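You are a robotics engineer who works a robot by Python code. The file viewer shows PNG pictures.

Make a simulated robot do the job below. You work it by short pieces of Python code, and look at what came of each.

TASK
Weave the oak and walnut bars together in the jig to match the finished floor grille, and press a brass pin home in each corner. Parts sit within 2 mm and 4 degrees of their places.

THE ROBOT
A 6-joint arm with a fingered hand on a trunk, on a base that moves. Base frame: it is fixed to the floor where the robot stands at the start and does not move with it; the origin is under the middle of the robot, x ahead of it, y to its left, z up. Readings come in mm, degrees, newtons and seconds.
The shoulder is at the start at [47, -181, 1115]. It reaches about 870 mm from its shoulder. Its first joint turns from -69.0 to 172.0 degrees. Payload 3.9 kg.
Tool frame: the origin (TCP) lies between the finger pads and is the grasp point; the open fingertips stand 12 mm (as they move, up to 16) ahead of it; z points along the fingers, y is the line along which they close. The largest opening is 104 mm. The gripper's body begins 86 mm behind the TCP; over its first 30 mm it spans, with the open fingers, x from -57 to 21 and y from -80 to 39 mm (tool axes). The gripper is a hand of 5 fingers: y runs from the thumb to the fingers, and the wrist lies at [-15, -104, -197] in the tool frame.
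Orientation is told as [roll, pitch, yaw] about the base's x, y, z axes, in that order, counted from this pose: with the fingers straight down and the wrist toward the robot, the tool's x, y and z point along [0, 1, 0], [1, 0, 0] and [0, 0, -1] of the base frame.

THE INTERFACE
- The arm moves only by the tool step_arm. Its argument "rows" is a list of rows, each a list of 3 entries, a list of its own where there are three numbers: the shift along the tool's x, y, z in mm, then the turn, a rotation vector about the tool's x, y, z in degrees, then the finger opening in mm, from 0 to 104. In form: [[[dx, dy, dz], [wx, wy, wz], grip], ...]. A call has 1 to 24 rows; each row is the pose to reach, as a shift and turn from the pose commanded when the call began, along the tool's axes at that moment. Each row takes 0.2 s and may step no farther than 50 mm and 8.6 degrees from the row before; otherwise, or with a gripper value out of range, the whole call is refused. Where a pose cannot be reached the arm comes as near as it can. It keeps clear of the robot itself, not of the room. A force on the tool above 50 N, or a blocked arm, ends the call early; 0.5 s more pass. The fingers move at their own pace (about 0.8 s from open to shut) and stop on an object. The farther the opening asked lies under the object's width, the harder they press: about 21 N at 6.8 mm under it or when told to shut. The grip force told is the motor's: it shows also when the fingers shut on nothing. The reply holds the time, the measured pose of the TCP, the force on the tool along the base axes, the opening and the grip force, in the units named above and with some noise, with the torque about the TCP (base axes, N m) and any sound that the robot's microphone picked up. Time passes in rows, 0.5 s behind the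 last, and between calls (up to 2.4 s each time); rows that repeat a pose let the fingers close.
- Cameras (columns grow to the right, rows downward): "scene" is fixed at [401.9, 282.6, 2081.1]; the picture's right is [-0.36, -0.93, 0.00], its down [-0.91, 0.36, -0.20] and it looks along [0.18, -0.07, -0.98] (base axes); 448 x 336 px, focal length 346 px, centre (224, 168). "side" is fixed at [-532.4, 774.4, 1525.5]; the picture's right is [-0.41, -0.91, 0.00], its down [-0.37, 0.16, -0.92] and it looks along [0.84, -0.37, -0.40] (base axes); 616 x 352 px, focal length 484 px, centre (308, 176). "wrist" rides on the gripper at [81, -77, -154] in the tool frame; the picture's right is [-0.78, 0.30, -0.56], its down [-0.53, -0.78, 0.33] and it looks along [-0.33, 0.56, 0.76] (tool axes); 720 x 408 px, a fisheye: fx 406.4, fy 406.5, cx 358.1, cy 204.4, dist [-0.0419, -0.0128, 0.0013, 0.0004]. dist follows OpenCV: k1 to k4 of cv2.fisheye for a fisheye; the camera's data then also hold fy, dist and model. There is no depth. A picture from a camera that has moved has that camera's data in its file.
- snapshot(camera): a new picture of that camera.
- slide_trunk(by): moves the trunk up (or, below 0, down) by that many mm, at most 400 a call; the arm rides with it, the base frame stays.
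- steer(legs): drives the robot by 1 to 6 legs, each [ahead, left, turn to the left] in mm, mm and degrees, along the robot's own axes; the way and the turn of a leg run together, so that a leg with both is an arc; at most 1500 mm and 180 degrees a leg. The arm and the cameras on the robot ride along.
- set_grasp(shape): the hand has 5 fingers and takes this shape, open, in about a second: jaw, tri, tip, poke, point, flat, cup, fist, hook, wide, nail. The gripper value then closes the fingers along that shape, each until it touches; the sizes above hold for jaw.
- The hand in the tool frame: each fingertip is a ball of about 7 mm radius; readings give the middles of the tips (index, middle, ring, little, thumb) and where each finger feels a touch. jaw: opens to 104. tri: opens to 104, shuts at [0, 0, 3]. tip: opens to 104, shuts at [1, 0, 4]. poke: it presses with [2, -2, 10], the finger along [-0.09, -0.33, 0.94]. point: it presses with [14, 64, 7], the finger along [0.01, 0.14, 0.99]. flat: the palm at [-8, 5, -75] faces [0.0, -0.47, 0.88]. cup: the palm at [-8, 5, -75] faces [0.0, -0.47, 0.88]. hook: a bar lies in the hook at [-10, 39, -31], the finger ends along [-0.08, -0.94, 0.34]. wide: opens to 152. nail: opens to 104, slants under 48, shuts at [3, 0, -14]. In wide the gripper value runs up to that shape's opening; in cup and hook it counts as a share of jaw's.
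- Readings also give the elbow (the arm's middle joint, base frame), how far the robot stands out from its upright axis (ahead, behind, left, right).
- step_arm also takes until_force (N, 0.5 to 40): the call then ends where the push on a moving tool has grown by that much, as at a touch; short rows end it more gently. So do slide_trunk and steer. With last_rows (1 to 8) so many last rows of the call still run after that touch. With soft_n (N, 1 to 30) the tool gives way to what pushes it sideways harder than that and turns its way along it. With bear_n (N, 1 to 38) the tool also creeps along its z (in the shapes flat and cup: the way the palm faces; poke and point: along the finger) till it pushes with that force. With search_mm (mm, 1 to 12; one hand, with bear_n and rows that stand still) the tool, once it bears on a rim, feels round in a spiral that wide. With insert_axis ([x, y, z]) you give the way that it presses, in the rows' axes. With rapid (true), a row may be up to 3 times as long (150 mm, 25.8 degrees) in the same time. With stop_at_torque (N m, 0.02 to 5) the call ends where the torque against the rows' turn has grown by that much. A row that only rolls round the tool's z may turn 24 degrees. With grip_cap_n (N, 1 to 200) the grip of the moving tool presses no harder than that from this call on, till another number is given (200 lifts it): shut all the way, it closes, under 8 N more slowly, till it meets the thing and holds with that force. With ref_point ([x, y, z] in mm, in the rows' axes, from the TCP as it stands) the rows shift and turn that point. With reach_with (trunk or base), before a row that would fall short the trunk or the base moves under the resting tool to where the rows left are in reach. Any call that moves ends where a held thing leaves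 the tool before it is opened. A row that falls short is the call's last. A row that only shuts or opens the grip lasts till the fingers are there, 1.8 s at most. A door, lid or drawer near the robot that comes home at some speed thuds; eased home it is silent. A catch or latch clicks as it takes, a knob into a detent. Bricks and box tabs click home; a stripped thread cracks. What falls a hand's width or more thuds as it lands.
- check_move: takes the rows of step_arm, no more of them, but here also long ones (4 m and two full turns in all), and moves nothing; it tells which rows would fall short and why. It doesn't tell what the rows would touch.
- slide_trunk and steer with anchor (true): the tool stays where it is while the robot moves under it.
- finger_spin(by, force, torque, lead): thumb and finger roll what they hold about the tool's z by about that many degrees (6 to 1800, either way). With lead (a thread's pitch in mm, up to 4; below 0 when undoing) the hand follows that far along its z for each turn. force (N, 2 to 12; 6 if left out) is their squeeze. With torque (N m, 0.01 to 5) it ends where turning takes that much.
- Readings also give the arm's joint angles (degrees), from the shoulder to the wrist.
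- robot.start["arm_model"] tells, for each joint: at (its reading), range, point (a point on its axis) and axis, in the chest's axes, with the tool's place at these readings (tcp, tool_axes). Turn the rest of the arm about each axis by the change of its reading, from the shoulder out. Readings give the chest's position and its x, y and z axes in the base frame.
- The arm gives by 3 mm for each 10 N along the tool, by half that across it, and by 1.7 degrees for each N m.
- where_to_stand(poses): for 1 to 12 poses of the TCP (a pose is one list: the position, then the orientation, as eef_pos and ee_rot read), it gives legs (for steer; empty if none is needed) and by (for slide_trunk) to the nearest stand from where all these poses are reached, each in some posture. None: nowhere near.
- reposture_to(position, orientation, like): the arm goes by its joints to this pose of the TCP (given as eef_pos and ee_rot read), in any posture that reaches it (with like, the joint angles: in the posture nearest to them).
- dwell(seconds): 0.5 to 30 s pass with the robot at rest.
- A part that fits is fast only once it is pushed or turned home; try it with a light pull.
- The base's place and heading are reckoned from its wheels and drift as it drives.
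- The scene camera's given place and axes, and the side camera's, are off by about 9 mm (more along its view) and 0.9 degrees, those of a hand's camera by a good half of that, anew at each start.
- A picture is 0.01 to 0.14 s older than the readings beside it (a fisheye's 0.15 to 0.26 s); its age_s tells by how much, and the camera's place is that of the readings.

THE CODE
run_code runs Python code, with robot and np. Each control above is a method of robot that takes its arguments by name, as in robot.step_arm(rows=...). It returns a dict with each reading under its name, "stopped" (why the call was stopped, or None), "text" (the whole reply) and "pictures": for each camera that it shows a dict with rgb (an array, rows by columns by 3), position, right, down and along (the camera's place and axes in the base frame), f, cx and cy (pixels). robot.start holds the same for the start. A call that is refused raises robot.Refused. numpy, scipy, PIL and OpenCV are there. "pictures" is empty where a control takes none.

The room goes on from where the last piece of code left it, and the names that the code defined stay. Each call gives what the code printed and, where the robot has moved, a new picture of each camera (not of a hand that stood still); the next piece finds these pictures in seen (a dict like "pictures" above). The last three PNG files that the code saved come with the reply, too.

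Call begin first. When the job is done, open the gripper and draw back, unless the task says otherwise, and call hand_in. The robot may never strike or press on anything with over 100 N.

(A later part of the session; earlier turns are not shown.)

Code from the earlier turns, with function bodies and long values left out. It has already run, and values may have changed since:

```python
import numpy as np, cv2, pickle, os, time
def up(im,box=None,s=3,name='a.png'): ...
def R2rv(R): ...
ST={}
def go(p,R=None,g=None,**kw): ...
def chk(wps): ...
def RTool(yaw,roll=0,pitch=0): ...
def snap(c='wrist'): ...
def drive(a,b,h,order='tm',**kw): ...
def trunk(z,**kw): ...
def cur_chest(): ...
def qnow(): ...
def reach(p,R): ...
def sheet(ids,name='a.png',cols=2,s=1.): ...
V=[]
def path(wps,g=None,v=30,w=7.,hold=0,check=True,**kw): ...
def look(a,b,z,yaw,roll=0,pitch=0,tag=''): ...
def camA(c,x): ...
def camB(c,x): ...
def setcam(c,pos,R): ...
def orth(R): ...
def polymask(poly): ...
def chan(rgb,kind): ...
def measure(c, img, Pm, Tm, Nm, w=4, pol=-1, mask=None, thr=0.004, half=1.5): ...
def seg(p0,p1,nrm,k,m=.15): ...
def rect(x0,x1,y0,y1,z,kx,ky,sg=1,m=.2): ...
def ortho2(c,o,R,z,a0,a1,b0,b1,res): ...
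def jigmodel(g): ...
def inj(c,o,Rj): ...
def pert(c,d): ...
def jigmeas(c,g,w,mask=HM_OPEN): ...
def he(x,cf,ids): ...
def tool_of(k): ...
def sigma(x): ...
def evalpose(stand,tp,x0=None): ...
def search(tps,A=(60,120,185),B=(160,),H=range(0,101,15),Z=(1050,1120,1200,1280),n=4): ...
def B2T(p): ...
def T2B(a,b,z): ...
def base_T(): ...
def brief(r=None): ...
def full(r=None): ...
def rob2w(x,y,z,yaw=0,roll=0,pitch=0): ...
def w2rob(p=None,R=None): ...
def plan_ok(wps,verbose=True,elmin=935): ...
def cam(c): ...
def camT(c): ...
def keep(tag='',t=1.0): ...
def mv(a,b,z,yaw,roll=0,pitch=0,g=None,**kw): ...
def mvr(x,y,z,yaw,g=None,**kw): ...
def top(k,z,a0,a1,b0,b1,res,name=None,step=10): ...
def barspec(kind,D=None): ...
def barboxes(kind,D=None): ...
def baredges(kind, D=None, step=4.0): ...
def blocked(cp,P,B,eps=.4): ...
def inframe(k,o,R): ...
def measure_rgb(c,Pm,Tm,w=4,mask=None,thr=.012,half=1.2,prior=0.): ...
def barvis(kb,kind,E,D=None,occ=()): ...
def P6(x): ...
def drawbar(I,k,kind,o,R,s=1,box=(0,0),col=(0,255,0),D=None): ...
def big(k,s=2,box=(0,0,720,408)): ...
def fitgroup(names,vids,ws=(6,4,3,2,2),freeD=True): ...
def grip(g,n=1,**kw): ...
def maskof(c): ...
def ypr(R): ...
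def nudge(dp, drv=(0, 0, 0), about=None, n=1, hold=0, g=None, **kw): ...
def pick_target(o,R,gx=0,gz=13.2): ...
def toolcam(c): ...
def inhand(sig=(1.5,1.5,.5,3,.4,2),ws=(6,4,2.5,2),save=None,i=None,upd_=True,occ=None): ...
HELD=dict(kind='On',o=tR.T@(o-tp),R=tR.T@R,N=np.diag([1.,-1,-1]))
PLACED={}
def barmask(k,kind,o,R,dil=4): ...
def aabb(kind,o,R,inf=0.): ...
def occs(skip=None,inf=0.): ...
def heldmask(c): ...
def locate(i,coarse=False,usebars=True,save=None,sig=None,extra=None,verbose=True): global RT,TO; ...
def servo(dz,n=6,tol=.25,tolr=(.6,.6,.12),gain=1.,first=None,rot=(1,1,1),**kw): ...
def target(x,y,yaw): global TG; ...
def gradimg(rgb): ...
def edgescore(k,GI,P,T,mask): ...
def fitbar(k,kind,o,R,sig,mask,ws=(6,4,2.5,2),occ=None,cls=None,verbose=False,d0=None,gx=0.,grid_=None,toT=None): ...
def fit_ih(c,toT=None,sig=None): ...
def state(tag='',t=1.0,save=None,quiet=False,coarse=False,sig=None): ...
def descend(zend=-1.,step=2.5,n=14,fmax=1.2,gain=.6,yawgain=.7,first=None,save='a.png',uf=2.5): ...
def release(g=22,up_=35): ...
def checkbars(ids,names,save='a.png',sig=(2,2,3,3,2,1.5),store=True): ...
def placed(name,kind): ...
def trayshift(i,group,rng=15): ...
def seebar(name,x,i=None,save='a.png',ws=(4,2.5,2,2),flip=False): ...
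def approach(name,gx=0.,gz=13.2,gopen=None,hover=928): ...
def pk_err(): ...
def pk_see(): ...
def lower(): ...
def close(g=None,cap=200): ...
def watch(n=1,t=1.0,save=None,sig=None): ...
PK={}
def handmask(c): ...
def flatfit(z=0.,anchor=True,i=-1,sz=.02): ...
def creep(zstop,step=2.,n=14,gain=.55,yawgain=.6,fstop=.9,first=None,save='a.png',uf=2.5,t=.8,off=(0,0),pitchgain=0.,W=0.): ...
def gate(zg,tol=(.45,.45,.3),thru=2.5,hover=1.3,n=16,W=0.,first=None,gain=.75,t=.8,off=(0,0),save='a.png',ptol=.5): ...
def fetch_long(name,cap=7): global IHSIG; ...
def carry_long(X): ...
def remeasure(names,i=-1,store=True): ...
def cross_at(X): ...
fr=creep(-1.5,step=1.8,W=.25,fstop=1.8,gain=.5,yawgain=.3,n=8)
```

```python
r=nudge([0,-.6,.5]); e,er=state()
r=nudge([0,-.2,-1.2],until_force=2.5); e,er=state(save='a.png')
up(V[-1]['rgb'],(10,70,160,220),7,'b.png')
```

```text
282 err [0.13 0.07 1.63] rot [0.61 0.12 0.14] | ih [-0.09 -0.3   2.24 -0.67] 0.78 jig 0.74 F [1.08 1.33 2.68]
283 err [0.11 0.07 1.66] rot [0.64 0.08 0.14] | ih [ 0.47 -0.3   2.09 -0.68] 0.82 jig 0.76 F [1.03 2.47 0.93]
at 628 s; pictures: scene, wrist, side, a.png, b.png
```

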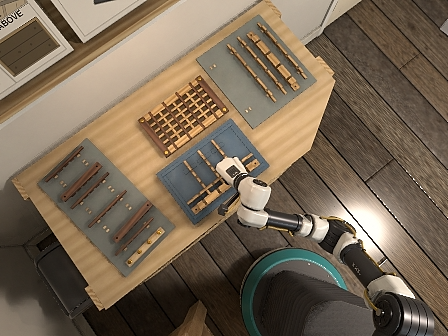

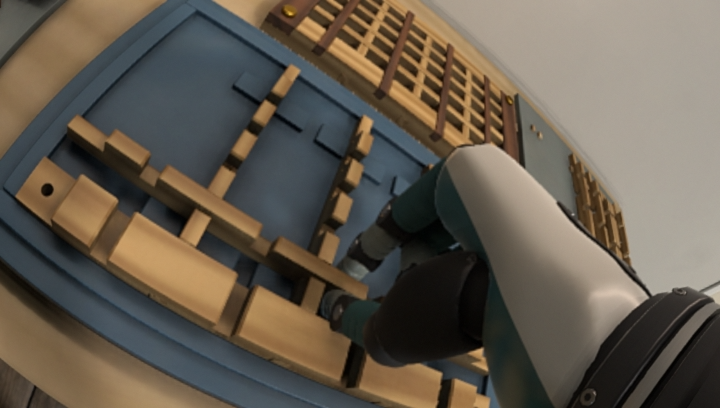

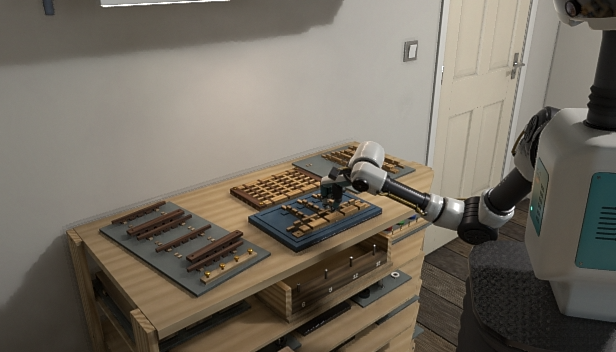

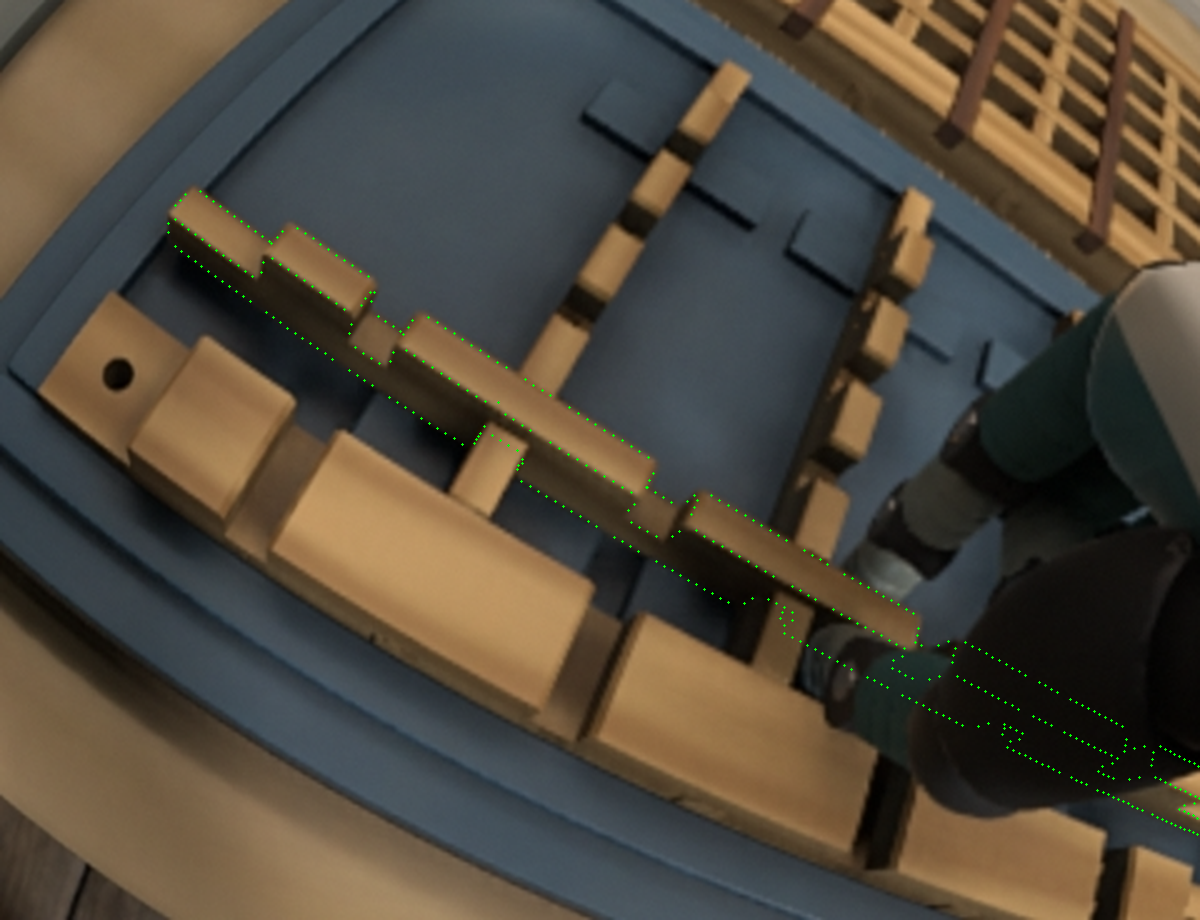

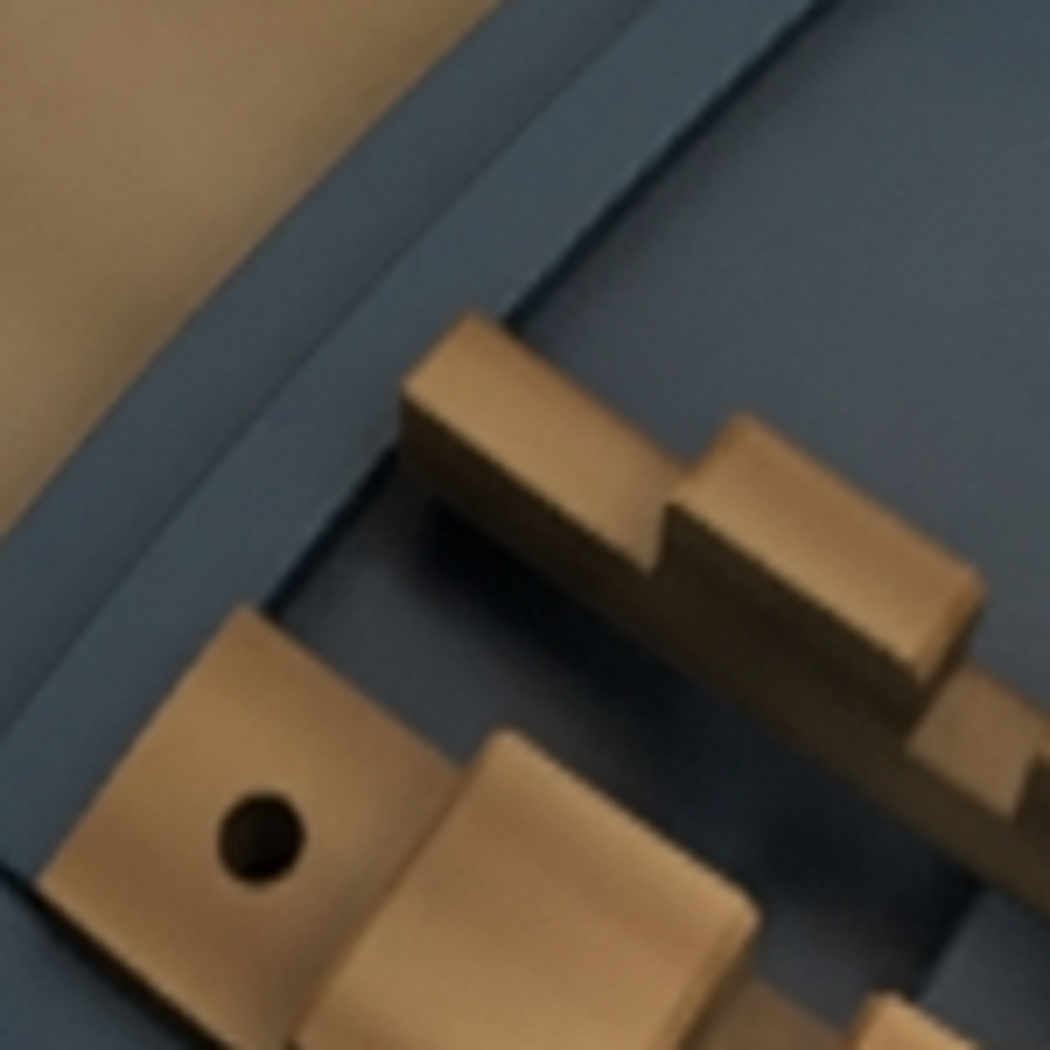

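```python
print(ST['r'].get('touch'))
r=nudge([0.3,.4,.3]); e,er=state()
release(g=14); target(-39,0,90); placed('L-39','Ln')
ids=[look(640,40,940,0),look(660,-30,945,35),look(670,40,945,60),look(620,-40,935,0)]; ids=[i for i in ids if i is not None]
checkbars(ids,list(PLACED)); up(V[ids[0]]['rgb'],(0,60,300,300),4,'b.png')
```

```text
[[2.3, 4.0, 4.1], None, None, None, [2.4, -6.1, 5.1]]
284 err [0.34 0.05 1.91] rot [ 0.78 -0.86  0.17] | ih [ 0.75 -0.05  1.15 -0.63] 0.8 jig 0.77 F [1.12 2.1  0.96]
t 631.2 T [614.96  50.29 898.  ] rpy [ 2.2  -4.7  -1.14] F [4.4  0.18 2.7 ] M [-0.03  0.07 -0.03] w 12.8 ff 0.2 stop None {'mean force': [3.23, 1.45, 1.93], 'touch': [None, None, None, None, [1.6, -23.3, -3.3]]}
O+60 free [ 0.16 -0.24  0.12] rot [ 0.44 -0.33 -0.09] n526 0.89 | flat [ 0.22 -0.29] 0.06 0.85
O0 free [ 0.17  0.01 -0.14] rot [ 0.15 -0.31  0.18] n476 0.86 | flat [ 0.01 -0.04] 0.21 0.83
O-60 free [ 0.13 -0.21  0.01] rot [ 0.09 -0.48  0.16] n221 0.89 | flat [-0.02 -0.23] 0.1 0.82
L-73 free [ 0.31 -0.57 -0.57] rot [ 0.29 -0.19  0.01] n417 0.86 | flat [ 0.14 -0.67] -0.05 0.83
L-39 free [ 1.05 -0.61 -0.78] rot [-0.   -0.18  0.02] n939 0.89 | flat [ 0.79 -0.68] 0.02 0.86
at 643 s; pictures: scene, wrist, side, a.png, b.png
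```

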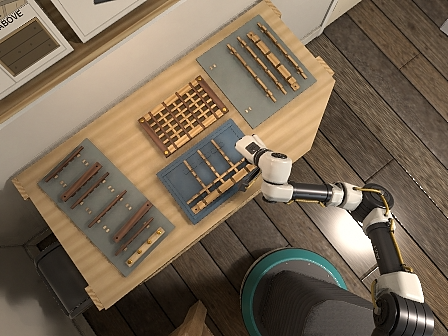

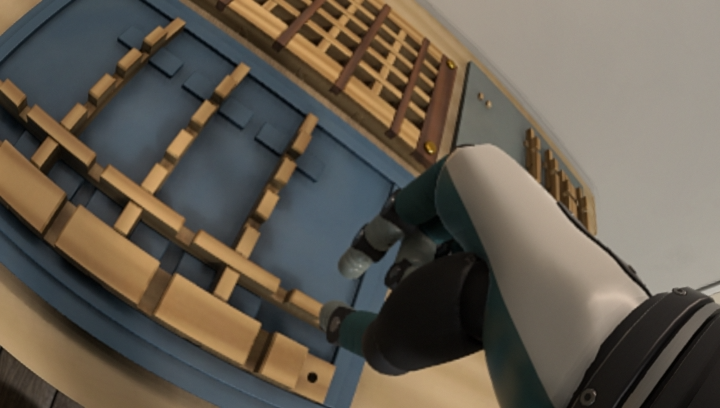

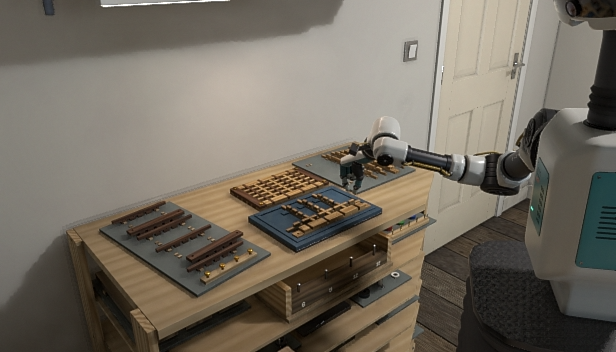

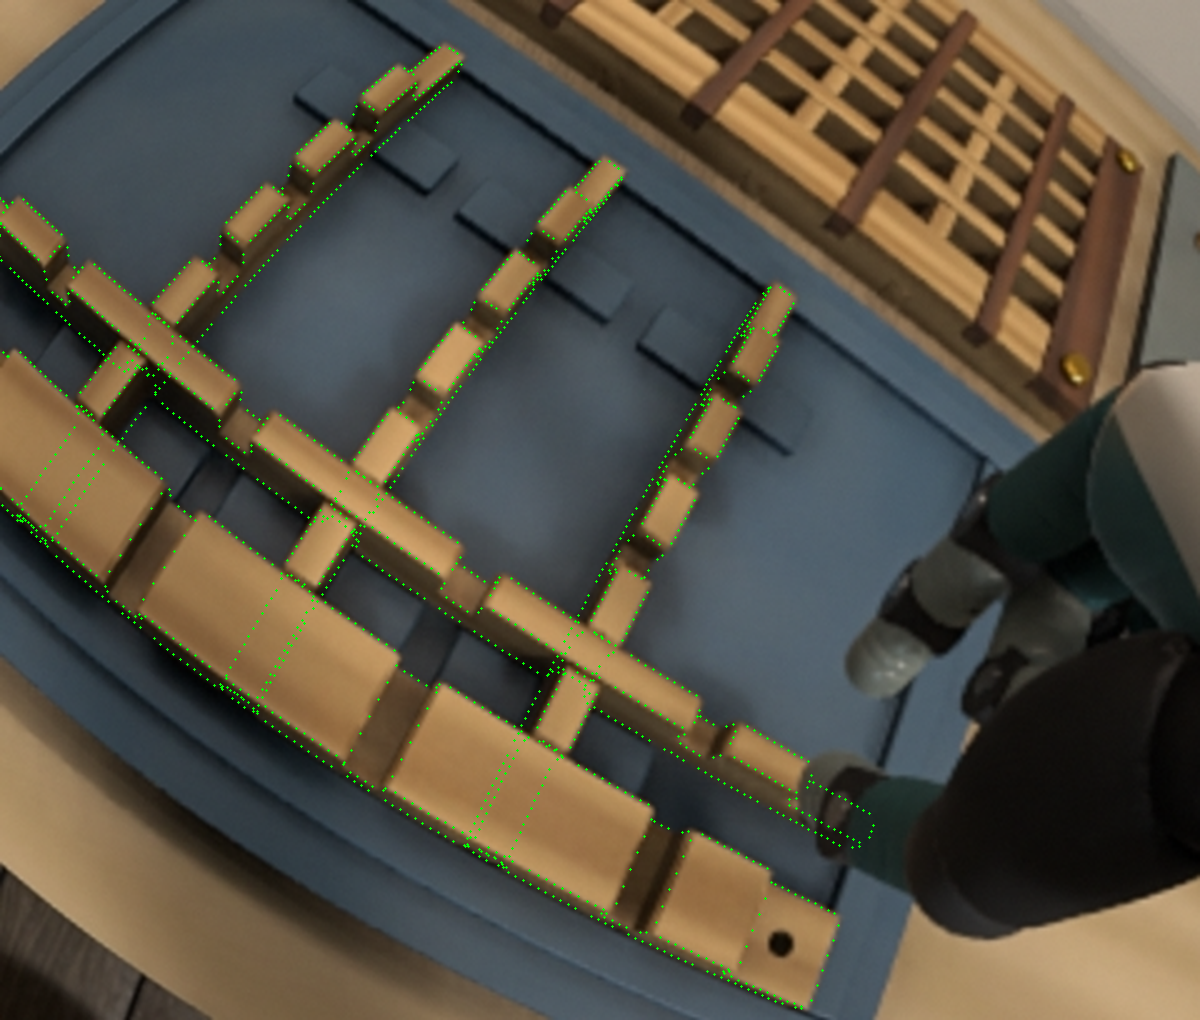

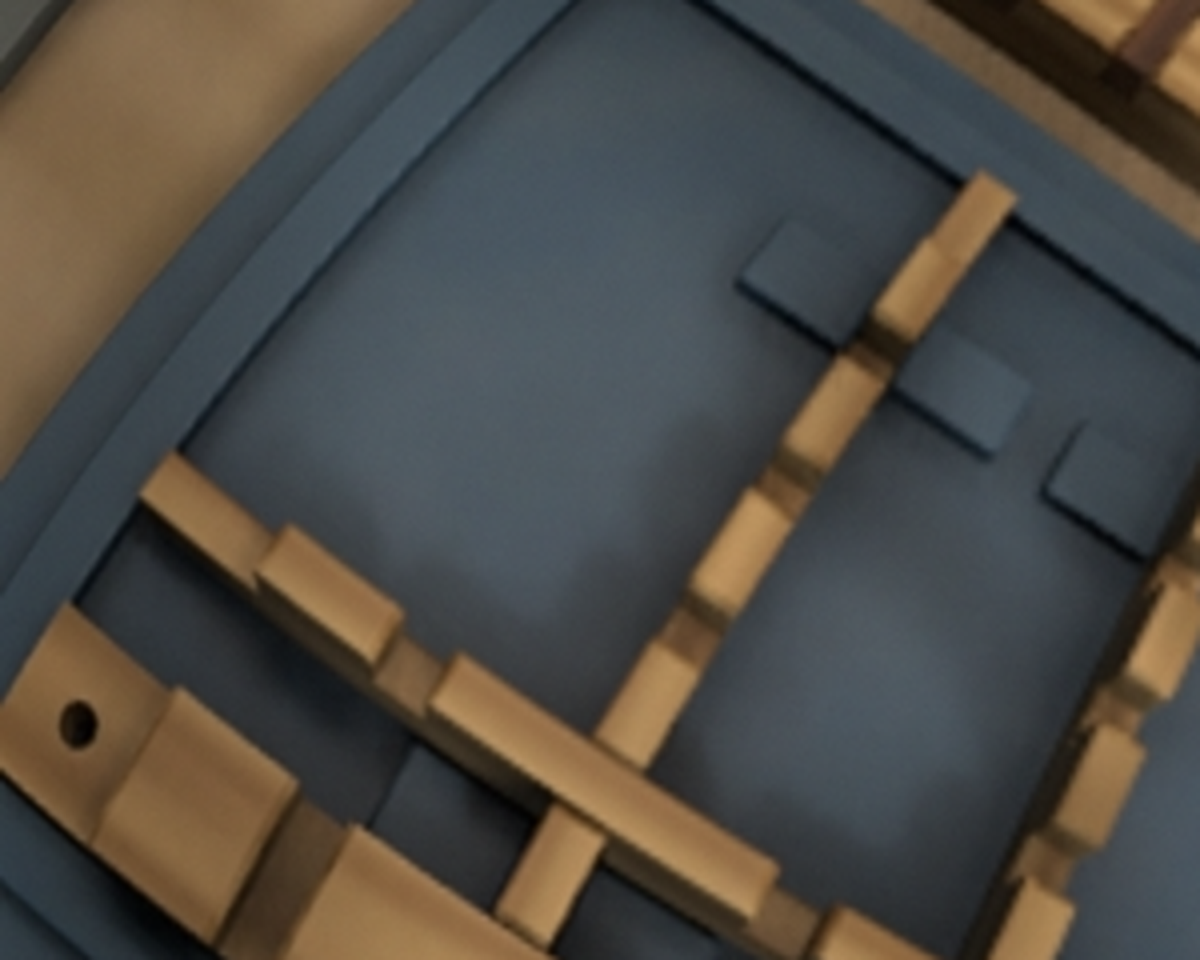

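```python
fetch_long('L3')
```

```text
t 652.0 T [ 787.24 -225.16  975.4 ] rpy [ 0.1  -0.1  84.51] F [0.25 0.12 0.4 ] M [ 0.03 -0.03  0.02] w 14.3 ff 0.0 stop None 
  q [34.0, 37.6, 0.0, 94.8, 55.0, -91.5, -21.2] base [ 162.48 -446.44   54.61] cz 1238.4 elbow [ 581.78 -514.32 1031.6 ]
tray shift [ 0.21  2.    1.   -0.5 ] median 0.105
L3 view 289 bar [ 857.8  -263.49  868.92] -179.89 n 204 0.83 tool [ 872.51 -265.64  929.48] [ 0.23 -0.02 90.17]
L3 view 290 bar [ 858.22 -265.19  868.66] -179.97 n 218 0.8 tool [ 872.21 -265.03  905.52] [-0.15 -0.03 90.19]
L3 view 291 bar [ 857.35 -264.9   869.15] -179.91 n 226 0.8 tool [ 871.98 -265.3   886.99] [-0.2  -0.1  90.24]
   left [-0.04  0.43 -1.04] [-0.12  0.18 -0.15]
L3 view 292 bar [ 858.98 -265.32  868.35] -179.87 n 218 0.81 tool [ 873.05 -264.87  884.88] [-0.26 -0.1  90.24]
   left [ 0.53 -0.41  0.27] [-0.11  0.25 -0.11]
t 664.9 T [ 872.02 -262.52  886.2 ] rpy [-0.2  -0.1  90.31] F [ 0.41 -0.35  0.8 ] M [-0.06  0.01 -0.03] w 3.5 ff 7.4 stop None {'mean force': [0.46, -1.62, -0.23], 'touch': [[2.1, 3.7, 3.6], None, None, None, [-0.2, -3.9, 4.7]]}
665.4 ih [ 0.73 -1.71  0.32  6.8   0.47 -0.19] 209 0.83 [1.8, 7.4, 3.9] [0.6, -10.0, 2.9] 3.3 6.5 F [ 0.58 -1.88  0.28]
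667.8 ih [ 1.14 -2.12  0.26  4.73  1.38  3.21] 187 0.83 [1.6, 9.3, 4.6] [1.6, -9.1, 2.9] 2.7 6.5 F [0.09 0.2  0.06]
668.5 ih [ 1.14 -2.14  0.23  4.73  1.48  3.17] 194 0.81 [1.6, 9.3, 4.6] [1.6, -9.1, 2.9] 2.7 7.4 F [-0.19 -0.1  -0.24]
at 669 s; pictures: scene, wrist, side, a.png
```

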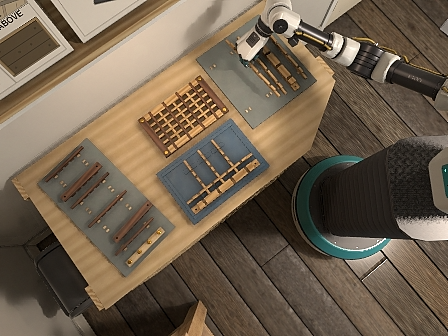

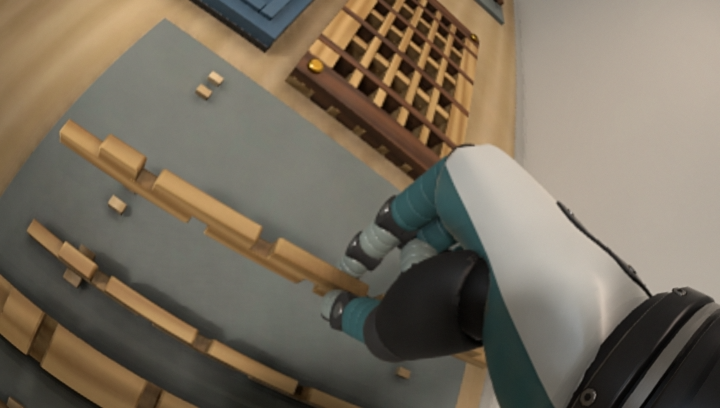

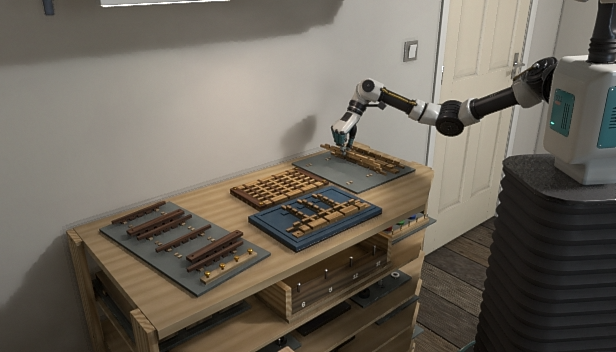

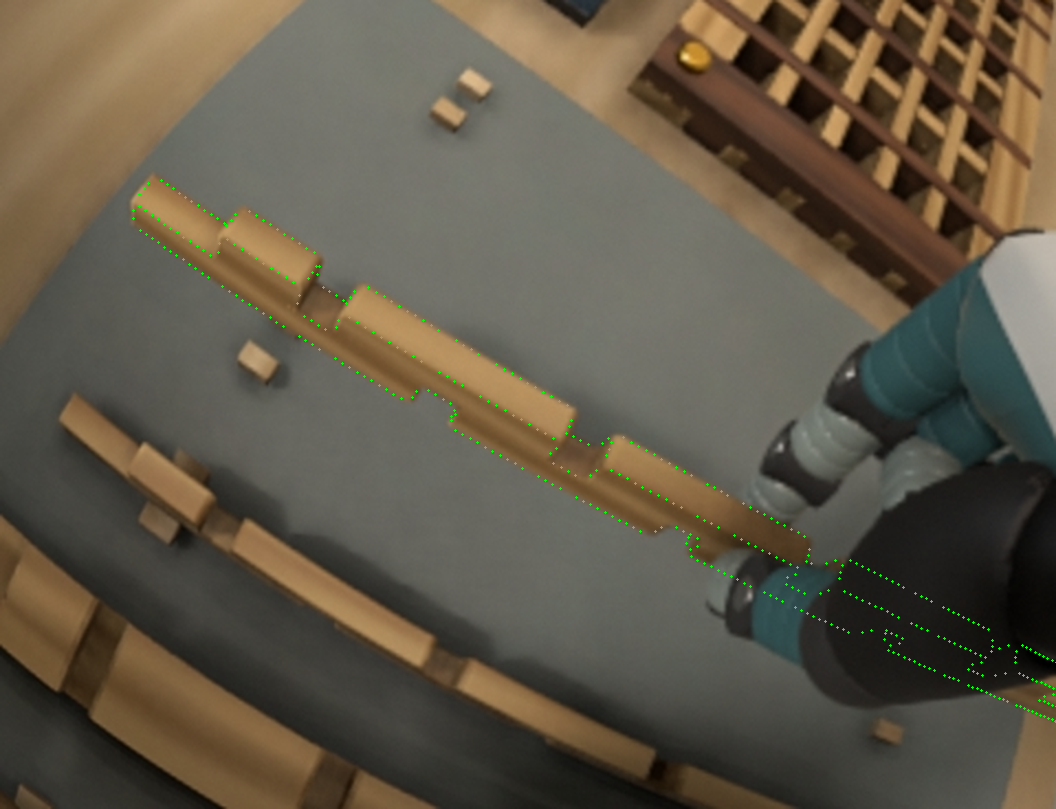

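```python
src = r'''
def pk_err():
    o,R,tp,tR=PK['o'],PK['R'],PK['tp'],PK['tR']; Rt=R@np.diag([1.,-1,-1]); t=o+R@np.array([PK['gx']-.6,1.3,PK['gz']+3.6])
    return t-tp,np.degrees(R2rv(Rt@tR.T))
'''
open('h28.py','w').write(src); exec(src)
fr=carry_long(-13)
fr=servo(34,n=3,tol=1,tolr=(.5,1.5,.8),t=.8,first=fr,save='a.png')
remeasure(list(PLACED),store=False); cross_at(-13)
```

```text
t 678.6 T [654.99  82.72 971.5 ] rpy [-0.1   0.1   3.71] F [-0.51  0.07 -0.5 ] M [-0.01  0.03 -0.01] w 3.8 ff 6.9 stop None {'touch': [[1.0, 3.4, 3.9], None, None, None, [0.2, -3.5, 3.4]]}
  q [30.6, 25.1, 0.0, 100.2, 6.2, -96.3, 28.9] base [-22.82 104.93  35.61] cz 1239.3 elbow [320.03 -45.87 991.4 ]
296 err [ 8.88 23.7  76.48] rot [-1.83  2.43  4.63] | ih [-0.98  0.34 -2.41 -1.83] 0.85 jig 0.89 F [ 0.06  0.06 -0.29]
297 err [ 1.26 -1.53 34.53] rot [-0.18  2.01 -1.97] | ih [-1.1  -0.3  -0.53 -3.86] 0.84 jig 0.85 F [-0.15 -0.02 -0.24]
298 err [-1.1   0.79 34.05] rot [-0.36  0.81  2.38] | ih [-0.65 -0.01  0.59 -1.47] 0.84 jig 0.87 F [-0.01 -0.07 -0.07]
299 err [-0.06 -0.22 33.44] rot [-0.1   0.04  0.36] | ih [-0.64 -0.02  0.6  -1.39] 0.87 jig 0.85 F [ 0.07 -0.23  0.03]
   O+60 [-0.   -0.29] -0.01 n 52 0.81 sd [0.11 0.06 0.07]
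   O0 [ 0.1  -0.02] 0.16 n 116 0.84 sd [0.12 0.05 0.05]
   O-60 [-0.1  -0.22] 0.12 n 17 0.82 sd [0.2  0.16 0.16]
   L-73 [ 0.17 -0.73] -0.03 n 92 0.8 sd [0.06 0.06 0.05]
   L-39 [ 0.89 -0.34] 0.01 n 258 0.89 sd [0.08 0.03 0.02]
cross bars at -13 dx [ 0.22  0.01 -0.02] dy [-0.3  -0.09 -0.26]
at 687 s; pictures: scene, wrist, side, a.png
```

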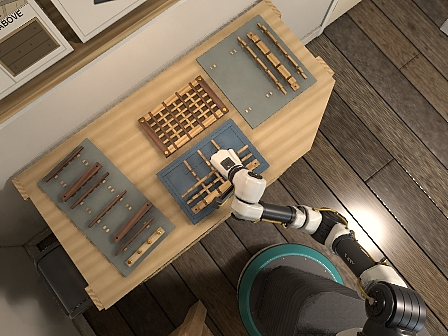

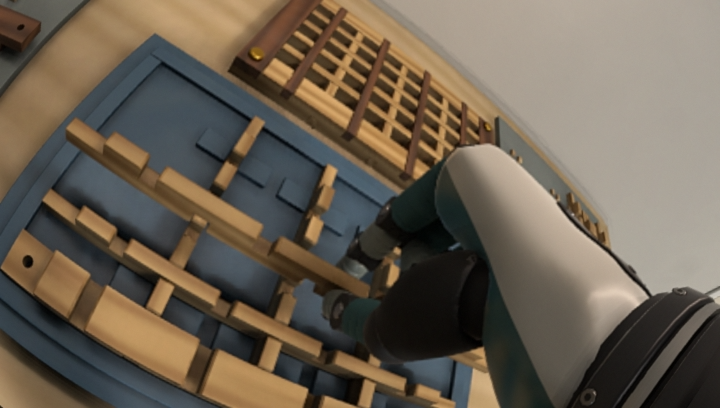

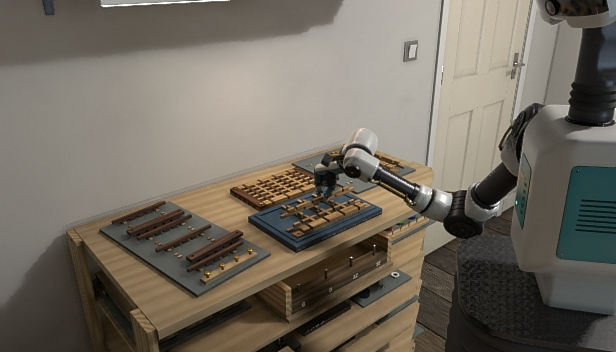

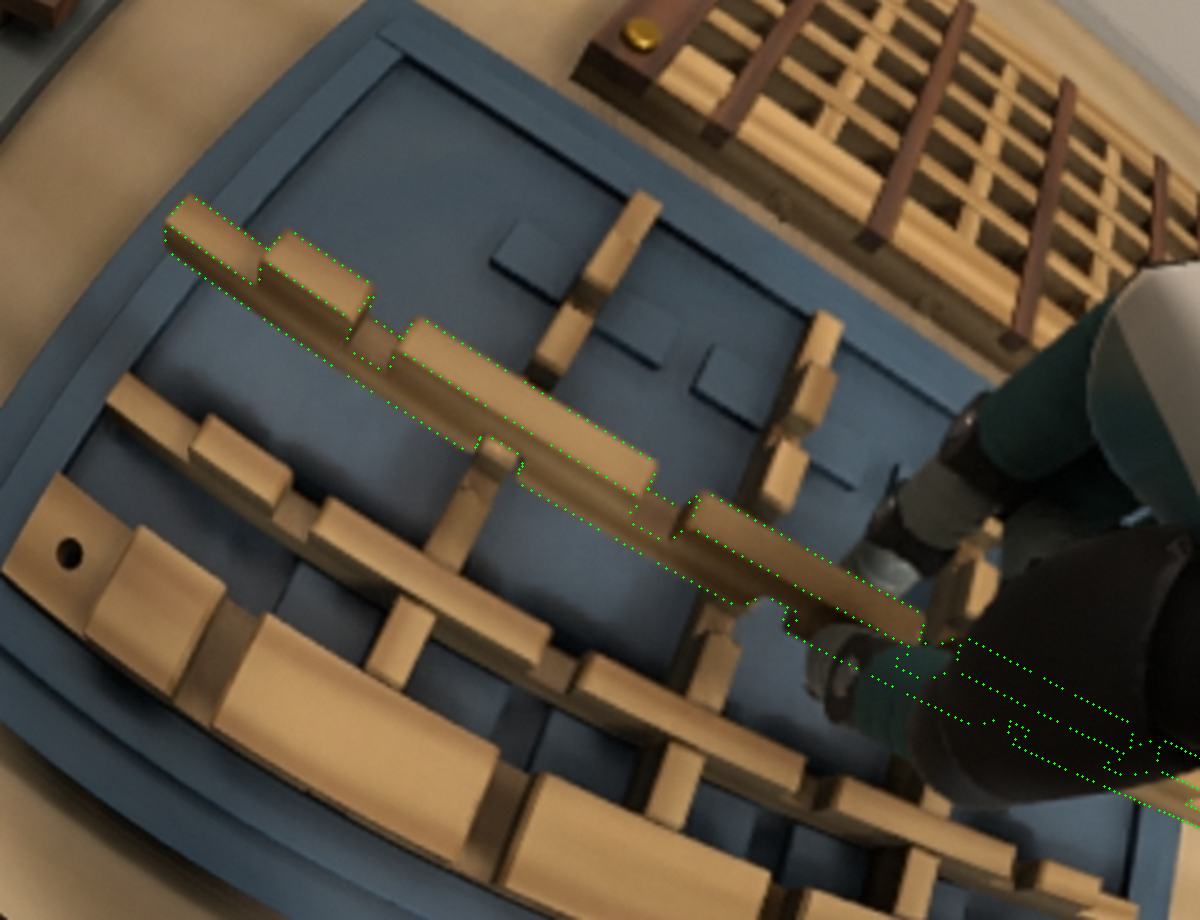

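```python
src = r'''
def insert_long(X,Y,W=.25,wide=False):
    target(X,Y,90)
    fr=creep(21.5,step=4,W=W,pitchgain=.5)
    fr=gate(18.7,tol=(.8,.5,.6),W=W,first=fr,hover=2,thru=3,ptol=.6)
    if fr is None: return
    fr=creep(11,first=fr,W=W)
    fr=gate(9.35,tol=(.45,.45,.3),W=W,hover=1.5,thru=2.5,ptol=.6,n=14,first=fr)
    return fr
'''
open('h29.py','w').write(src); exec(src)
fr=insert_long(-13+.1,-.35)
```

```text
300 err [-0.18  0.18 33.48] rot [-0.07  0.03  0.38] | ih [-0.65 -0.02  0.59 -1.37] 0.86 jig 0.83 F [-0.1  -0.21 -0.24]
301 err [ 0.65  0.31 29.38] rot [-0.05  0.06 -0.11] | ih [-0.64 -0.03  0.52 -1.36] 0.84 jig 0.84 F [-0.09 -0.03 -0.44]
302 err [ 0.61  0.55 25.85] rot [ 0.06 -0.75 -2.8 ] | ih [-0.84  0.57 -0.35 -4.04] 0.82 jig 0.83 F [-0.05  0.02 -0.49]
303 err [ 0.58  0.69 21.53] rot [-0.26 -0.83 -0.66] | ih [-0.88  0.5  -0.44 -3.4 ] 0.84 jig 0.84 F [-0.21  0.04 -0.07]
304 err [-0.41 -0.83 20.71] rot [-0.01 -0.82 -0.01] | ih [-1.04  0.53 -0.53 -3.27] 0.83 jig 0.84 F [ 0.08 -0.11 -0.12]
305 err [-1.01 -0.14 20.24] rot [-0.91 -0.91  3.06] | ih [-1.25  0.47 -0.58 -0.19] 0.81 jig 0.85 F [ 0.2   0.22 -0.37]
306 err [-0.61  0.54 19.41] rot [-0.4  -1.05  0.67] | ih [-1.26  0.46 -0.72 -0.05] 0.79 jig 0.84 F [ 0.06  0.03 -0.26]
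307 err [ 0.34 -0.38 20.63] rot [ 0.15 -1.06 -0.82] | ih [-1.15  0.52 -0.83 -1.03] 0.84 jig 0.83 F [-0.05 -0.17  0.06]
308 err [-0.36 -0.11 20.7 ] rot [ 0.14 -1.04 -0.31] | ih [-1.16  0.52 -0.86 -1.03] 0.85 jig 0.83 F [-0.26 -0.01 -0.34]
  go
309 err [-0.05 -0.42 15.81] rot [ 0.44 -1.11 -0.39] | ih [-1.12  0.52 -0.87 -1.12] 0.84 jig 0.84 F [ 0.28  0.21 -0.38]
  through
310 err [ 0.21 -0.28 13.99] rot [ 0.41 -1.12  0.11] | ih [-1.17  0.52 -1.01 -1.11] 0.84 jig 0.83 F [-0.08  0.4  -0.29]
311 err [-0.26 -0.11 11.7 ] rot [ 0.12 -0.97  0.1 ] | ih [-1.09  0.52 -0.88 -1.12] 0.8 jig 0.83 F [-0.18  0.13 -0.09]
312 err [ 0.16  0.08 10.77] rot [ 0.21 -0.81  0.15] | ih [-1.17  0.57 -0.72 -1.08] 0.8 jig 0.83 F [-0.04  0.17 -0.2 ]
  go
313 err [ 0.08 -0.23  7.93] rot [ 0.09 -0.31  0.15] | ih [-1.06  0.43 -0.18 -1.09] 0.81 jig 0.81 F [0.36 0.04 0.59]
  touch, lift
314 err [ 0.08  0.53 10.4 ] rot [-0.2  -0.73  0.03] | ih [-1.09  0.53 -0.66 -1.2 ] 0.77 jig 0.81 F [ 0.09 -0.16 -0.16]
315 err [-0.09 -0.03 10.42] rot [ 0.06 -0.78  0.06] | ih [-1.13  0.55 -0.66 -1.16] 0.81 jig 0.82 F [0.02 0.16 0.1 ]
  go
316 err [0.47 0.2  7.48] rot [ 0.18 -0.61  0.01] | ih [-1.12  0.49 -0.53 -1.22] 0.83 jig 0.8 F [ 0.14  0.36 -0.15]
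  through
at 711 s; pictures: scene, wrist, side, a.png
```

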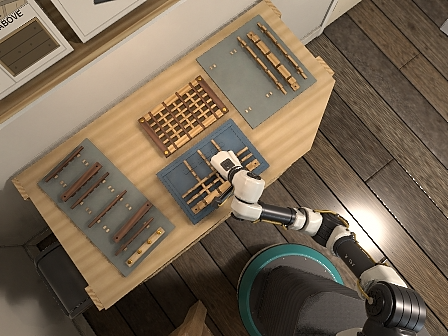

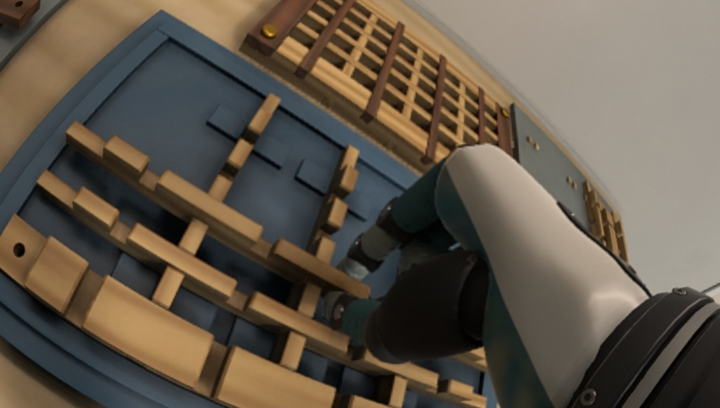

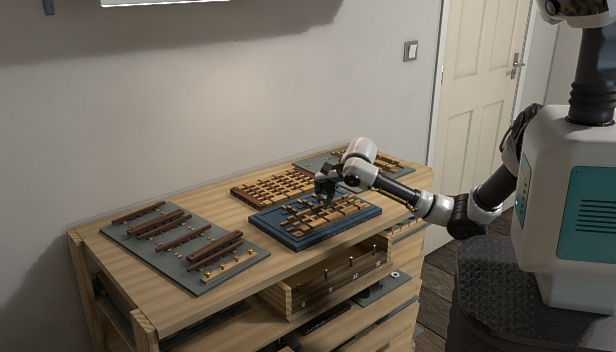

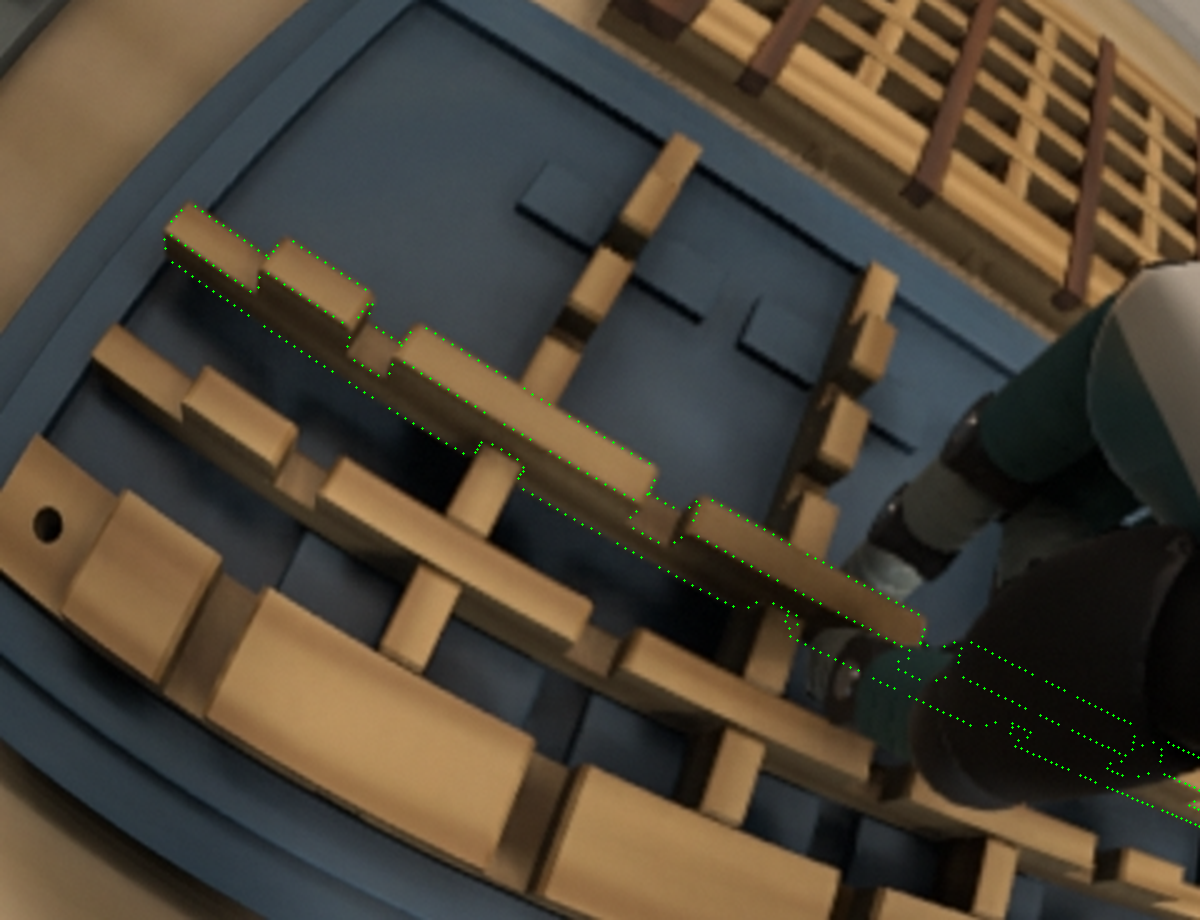

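```python
fr=creep(2.6,step=1.8,W=.25,fstop=1.,gain=.5,yawgain=.3,n=6)
```

```text
317 err [0.45 0.26 7.53] rot [ 0.17 -0.67  0.  ] | ih [-1.09  0.51 -0.6  -1.23] 0.8 jig 0.81 F [ 0.21 -0.03 -0.41]
318 err [0.23 0.67 5.92] rot [ 1.76 -0.45 -0.02] | ih [-1.03  0.44 -0.65 -1.31] 0.81 jig 0.72 F [ 0.33 -0.12 -0.41]
319 err [1.24 0.04 3.23] rot [ 0.64 -0.3  -0.15] | ih [-1.02  0.55 -0.47 -1.43] 0.82 jig 0.73 F [0.16 0.26 0.08]
320 err [ 0.36 -0.04  3.26] rot [ 0.6  -0.45  0.07] | ih [-1.11  0.51 -0.6  -1.19] 0.81 jig 0.71 F [ 0.36  0.27 -0.16]
321 err [0.47 0.22 2.07] rot [-0.09 -0.59 -0.06] | ih [-0.5   0.5  -0.75 -1.32] 0.79 jig 0.71 F [ 0.59  1.05 -0.15]
at 717 s; pictures: scene, wrist, side, a.png
```

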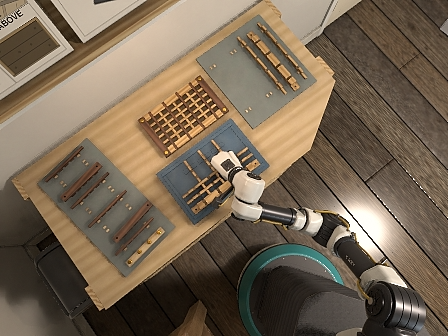

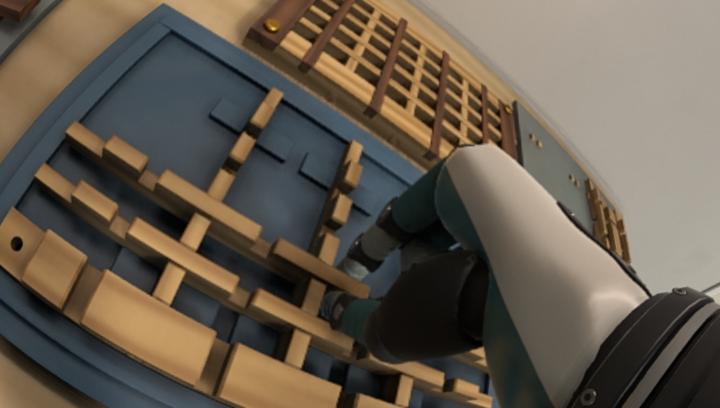

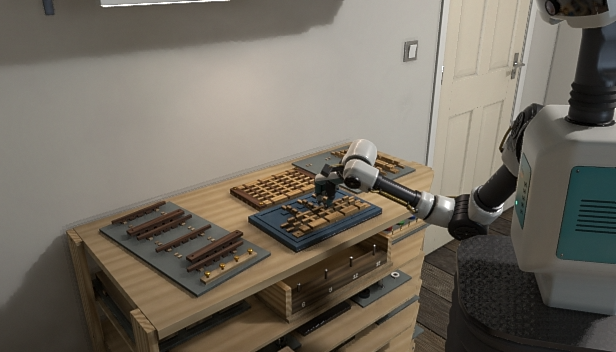

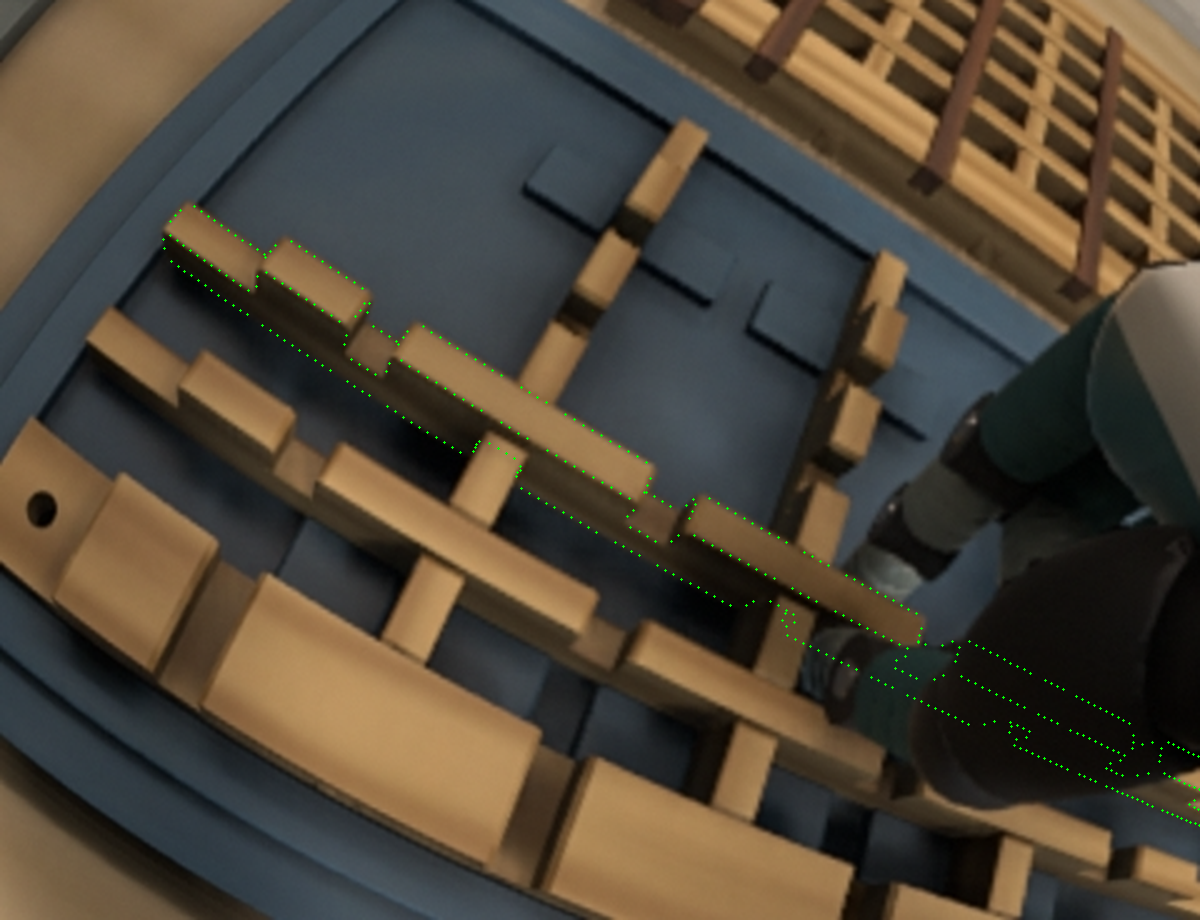

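```python
src = r'''
def release2(g,shift,up_=35):
    r=nudge(shift,g=g,hold=2); brief(r); HELD['kind']=None
    r=nudge([0,0,10],n=2,until_force=4); brief(r); r=nudge([0,0,up_-10],n=2)
def survey(poses,names=None):
    ids=[look(*p) for p in poses]; ids=[i for i in ids if i is not None]
    checkbars(ids,list(PLACED) if names is None else names); return ids
SV0=[(660,40,940,0),(680,-30,945,35),(690,40,945,60),(640,-40,935,0)]
'''
open('h30.py','w').write(src); exec(src)
release2(13,[1.0,0,1.0]); target(-13,0,90); placed('L-13','Ln')
ids=survey(SV0)
```

```text
t 717.6 T [642.6   52.36 898.1 ] rpy [ 2.6  -4.8  -2.04] F [ 2.57 -1.43  0.1 ] M [-0.02 -0.    0.  ] w 11.0 ff 0.1 stop None {'mean force': [1.36, 1.04, -0.29], 'touch': [None, None, None, None, [0.2, -20.7, -2.3]]}
t 718.6 T [642.17  51.45 907.7 ] rpy [ 2.6  -4.9  -2.04] F [ 1.45 -0.08  0.  ] M [ 0.01 -0.06  0.  ] w 13.3 ff 0.1 stop None {'touch': [None, None, None, None, [2.4, -23.3, 7.8]]}
O+60 free [-0.74 -0.24  0.18] rot [ 0.27 -0.28 -0.11] n474 0.89 | flat [-0.59 -0.22] 0.03 0.86
O0 free [-0.78 -0.26  0.07] rot [-0.01 -0.27  0.05] n435 0.85 | flat [-0.74 -0.26] 0.06 0.83
O-60 free [-1.01 -0.31  0.11] rot [-0.16 -0.35  0.12] n210 0.89 | flat [-1.03 -0.27] 0.09 0.86
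L-73 free [-0.27 -0.67 -0.12] rot [ 0.3  -0.35 -0.  ] n509 0.90 | flat [-0.38 -0.72] -0.02 0.87
L-39 free [-0.71 -0.73 -0.53] rot [-0.    0.26  0.02] n559 0.89 | flat [-0.74 -0.76] 0.01 0.87
L-13 free [-0.03 -0.68 -0.22] rot [0.1  0.02 0.05] n953 0.85 | flat [-0.1 -0.7] 0.02 0.84
at 730 s; pictures: scene, wrist, side, a.png
```

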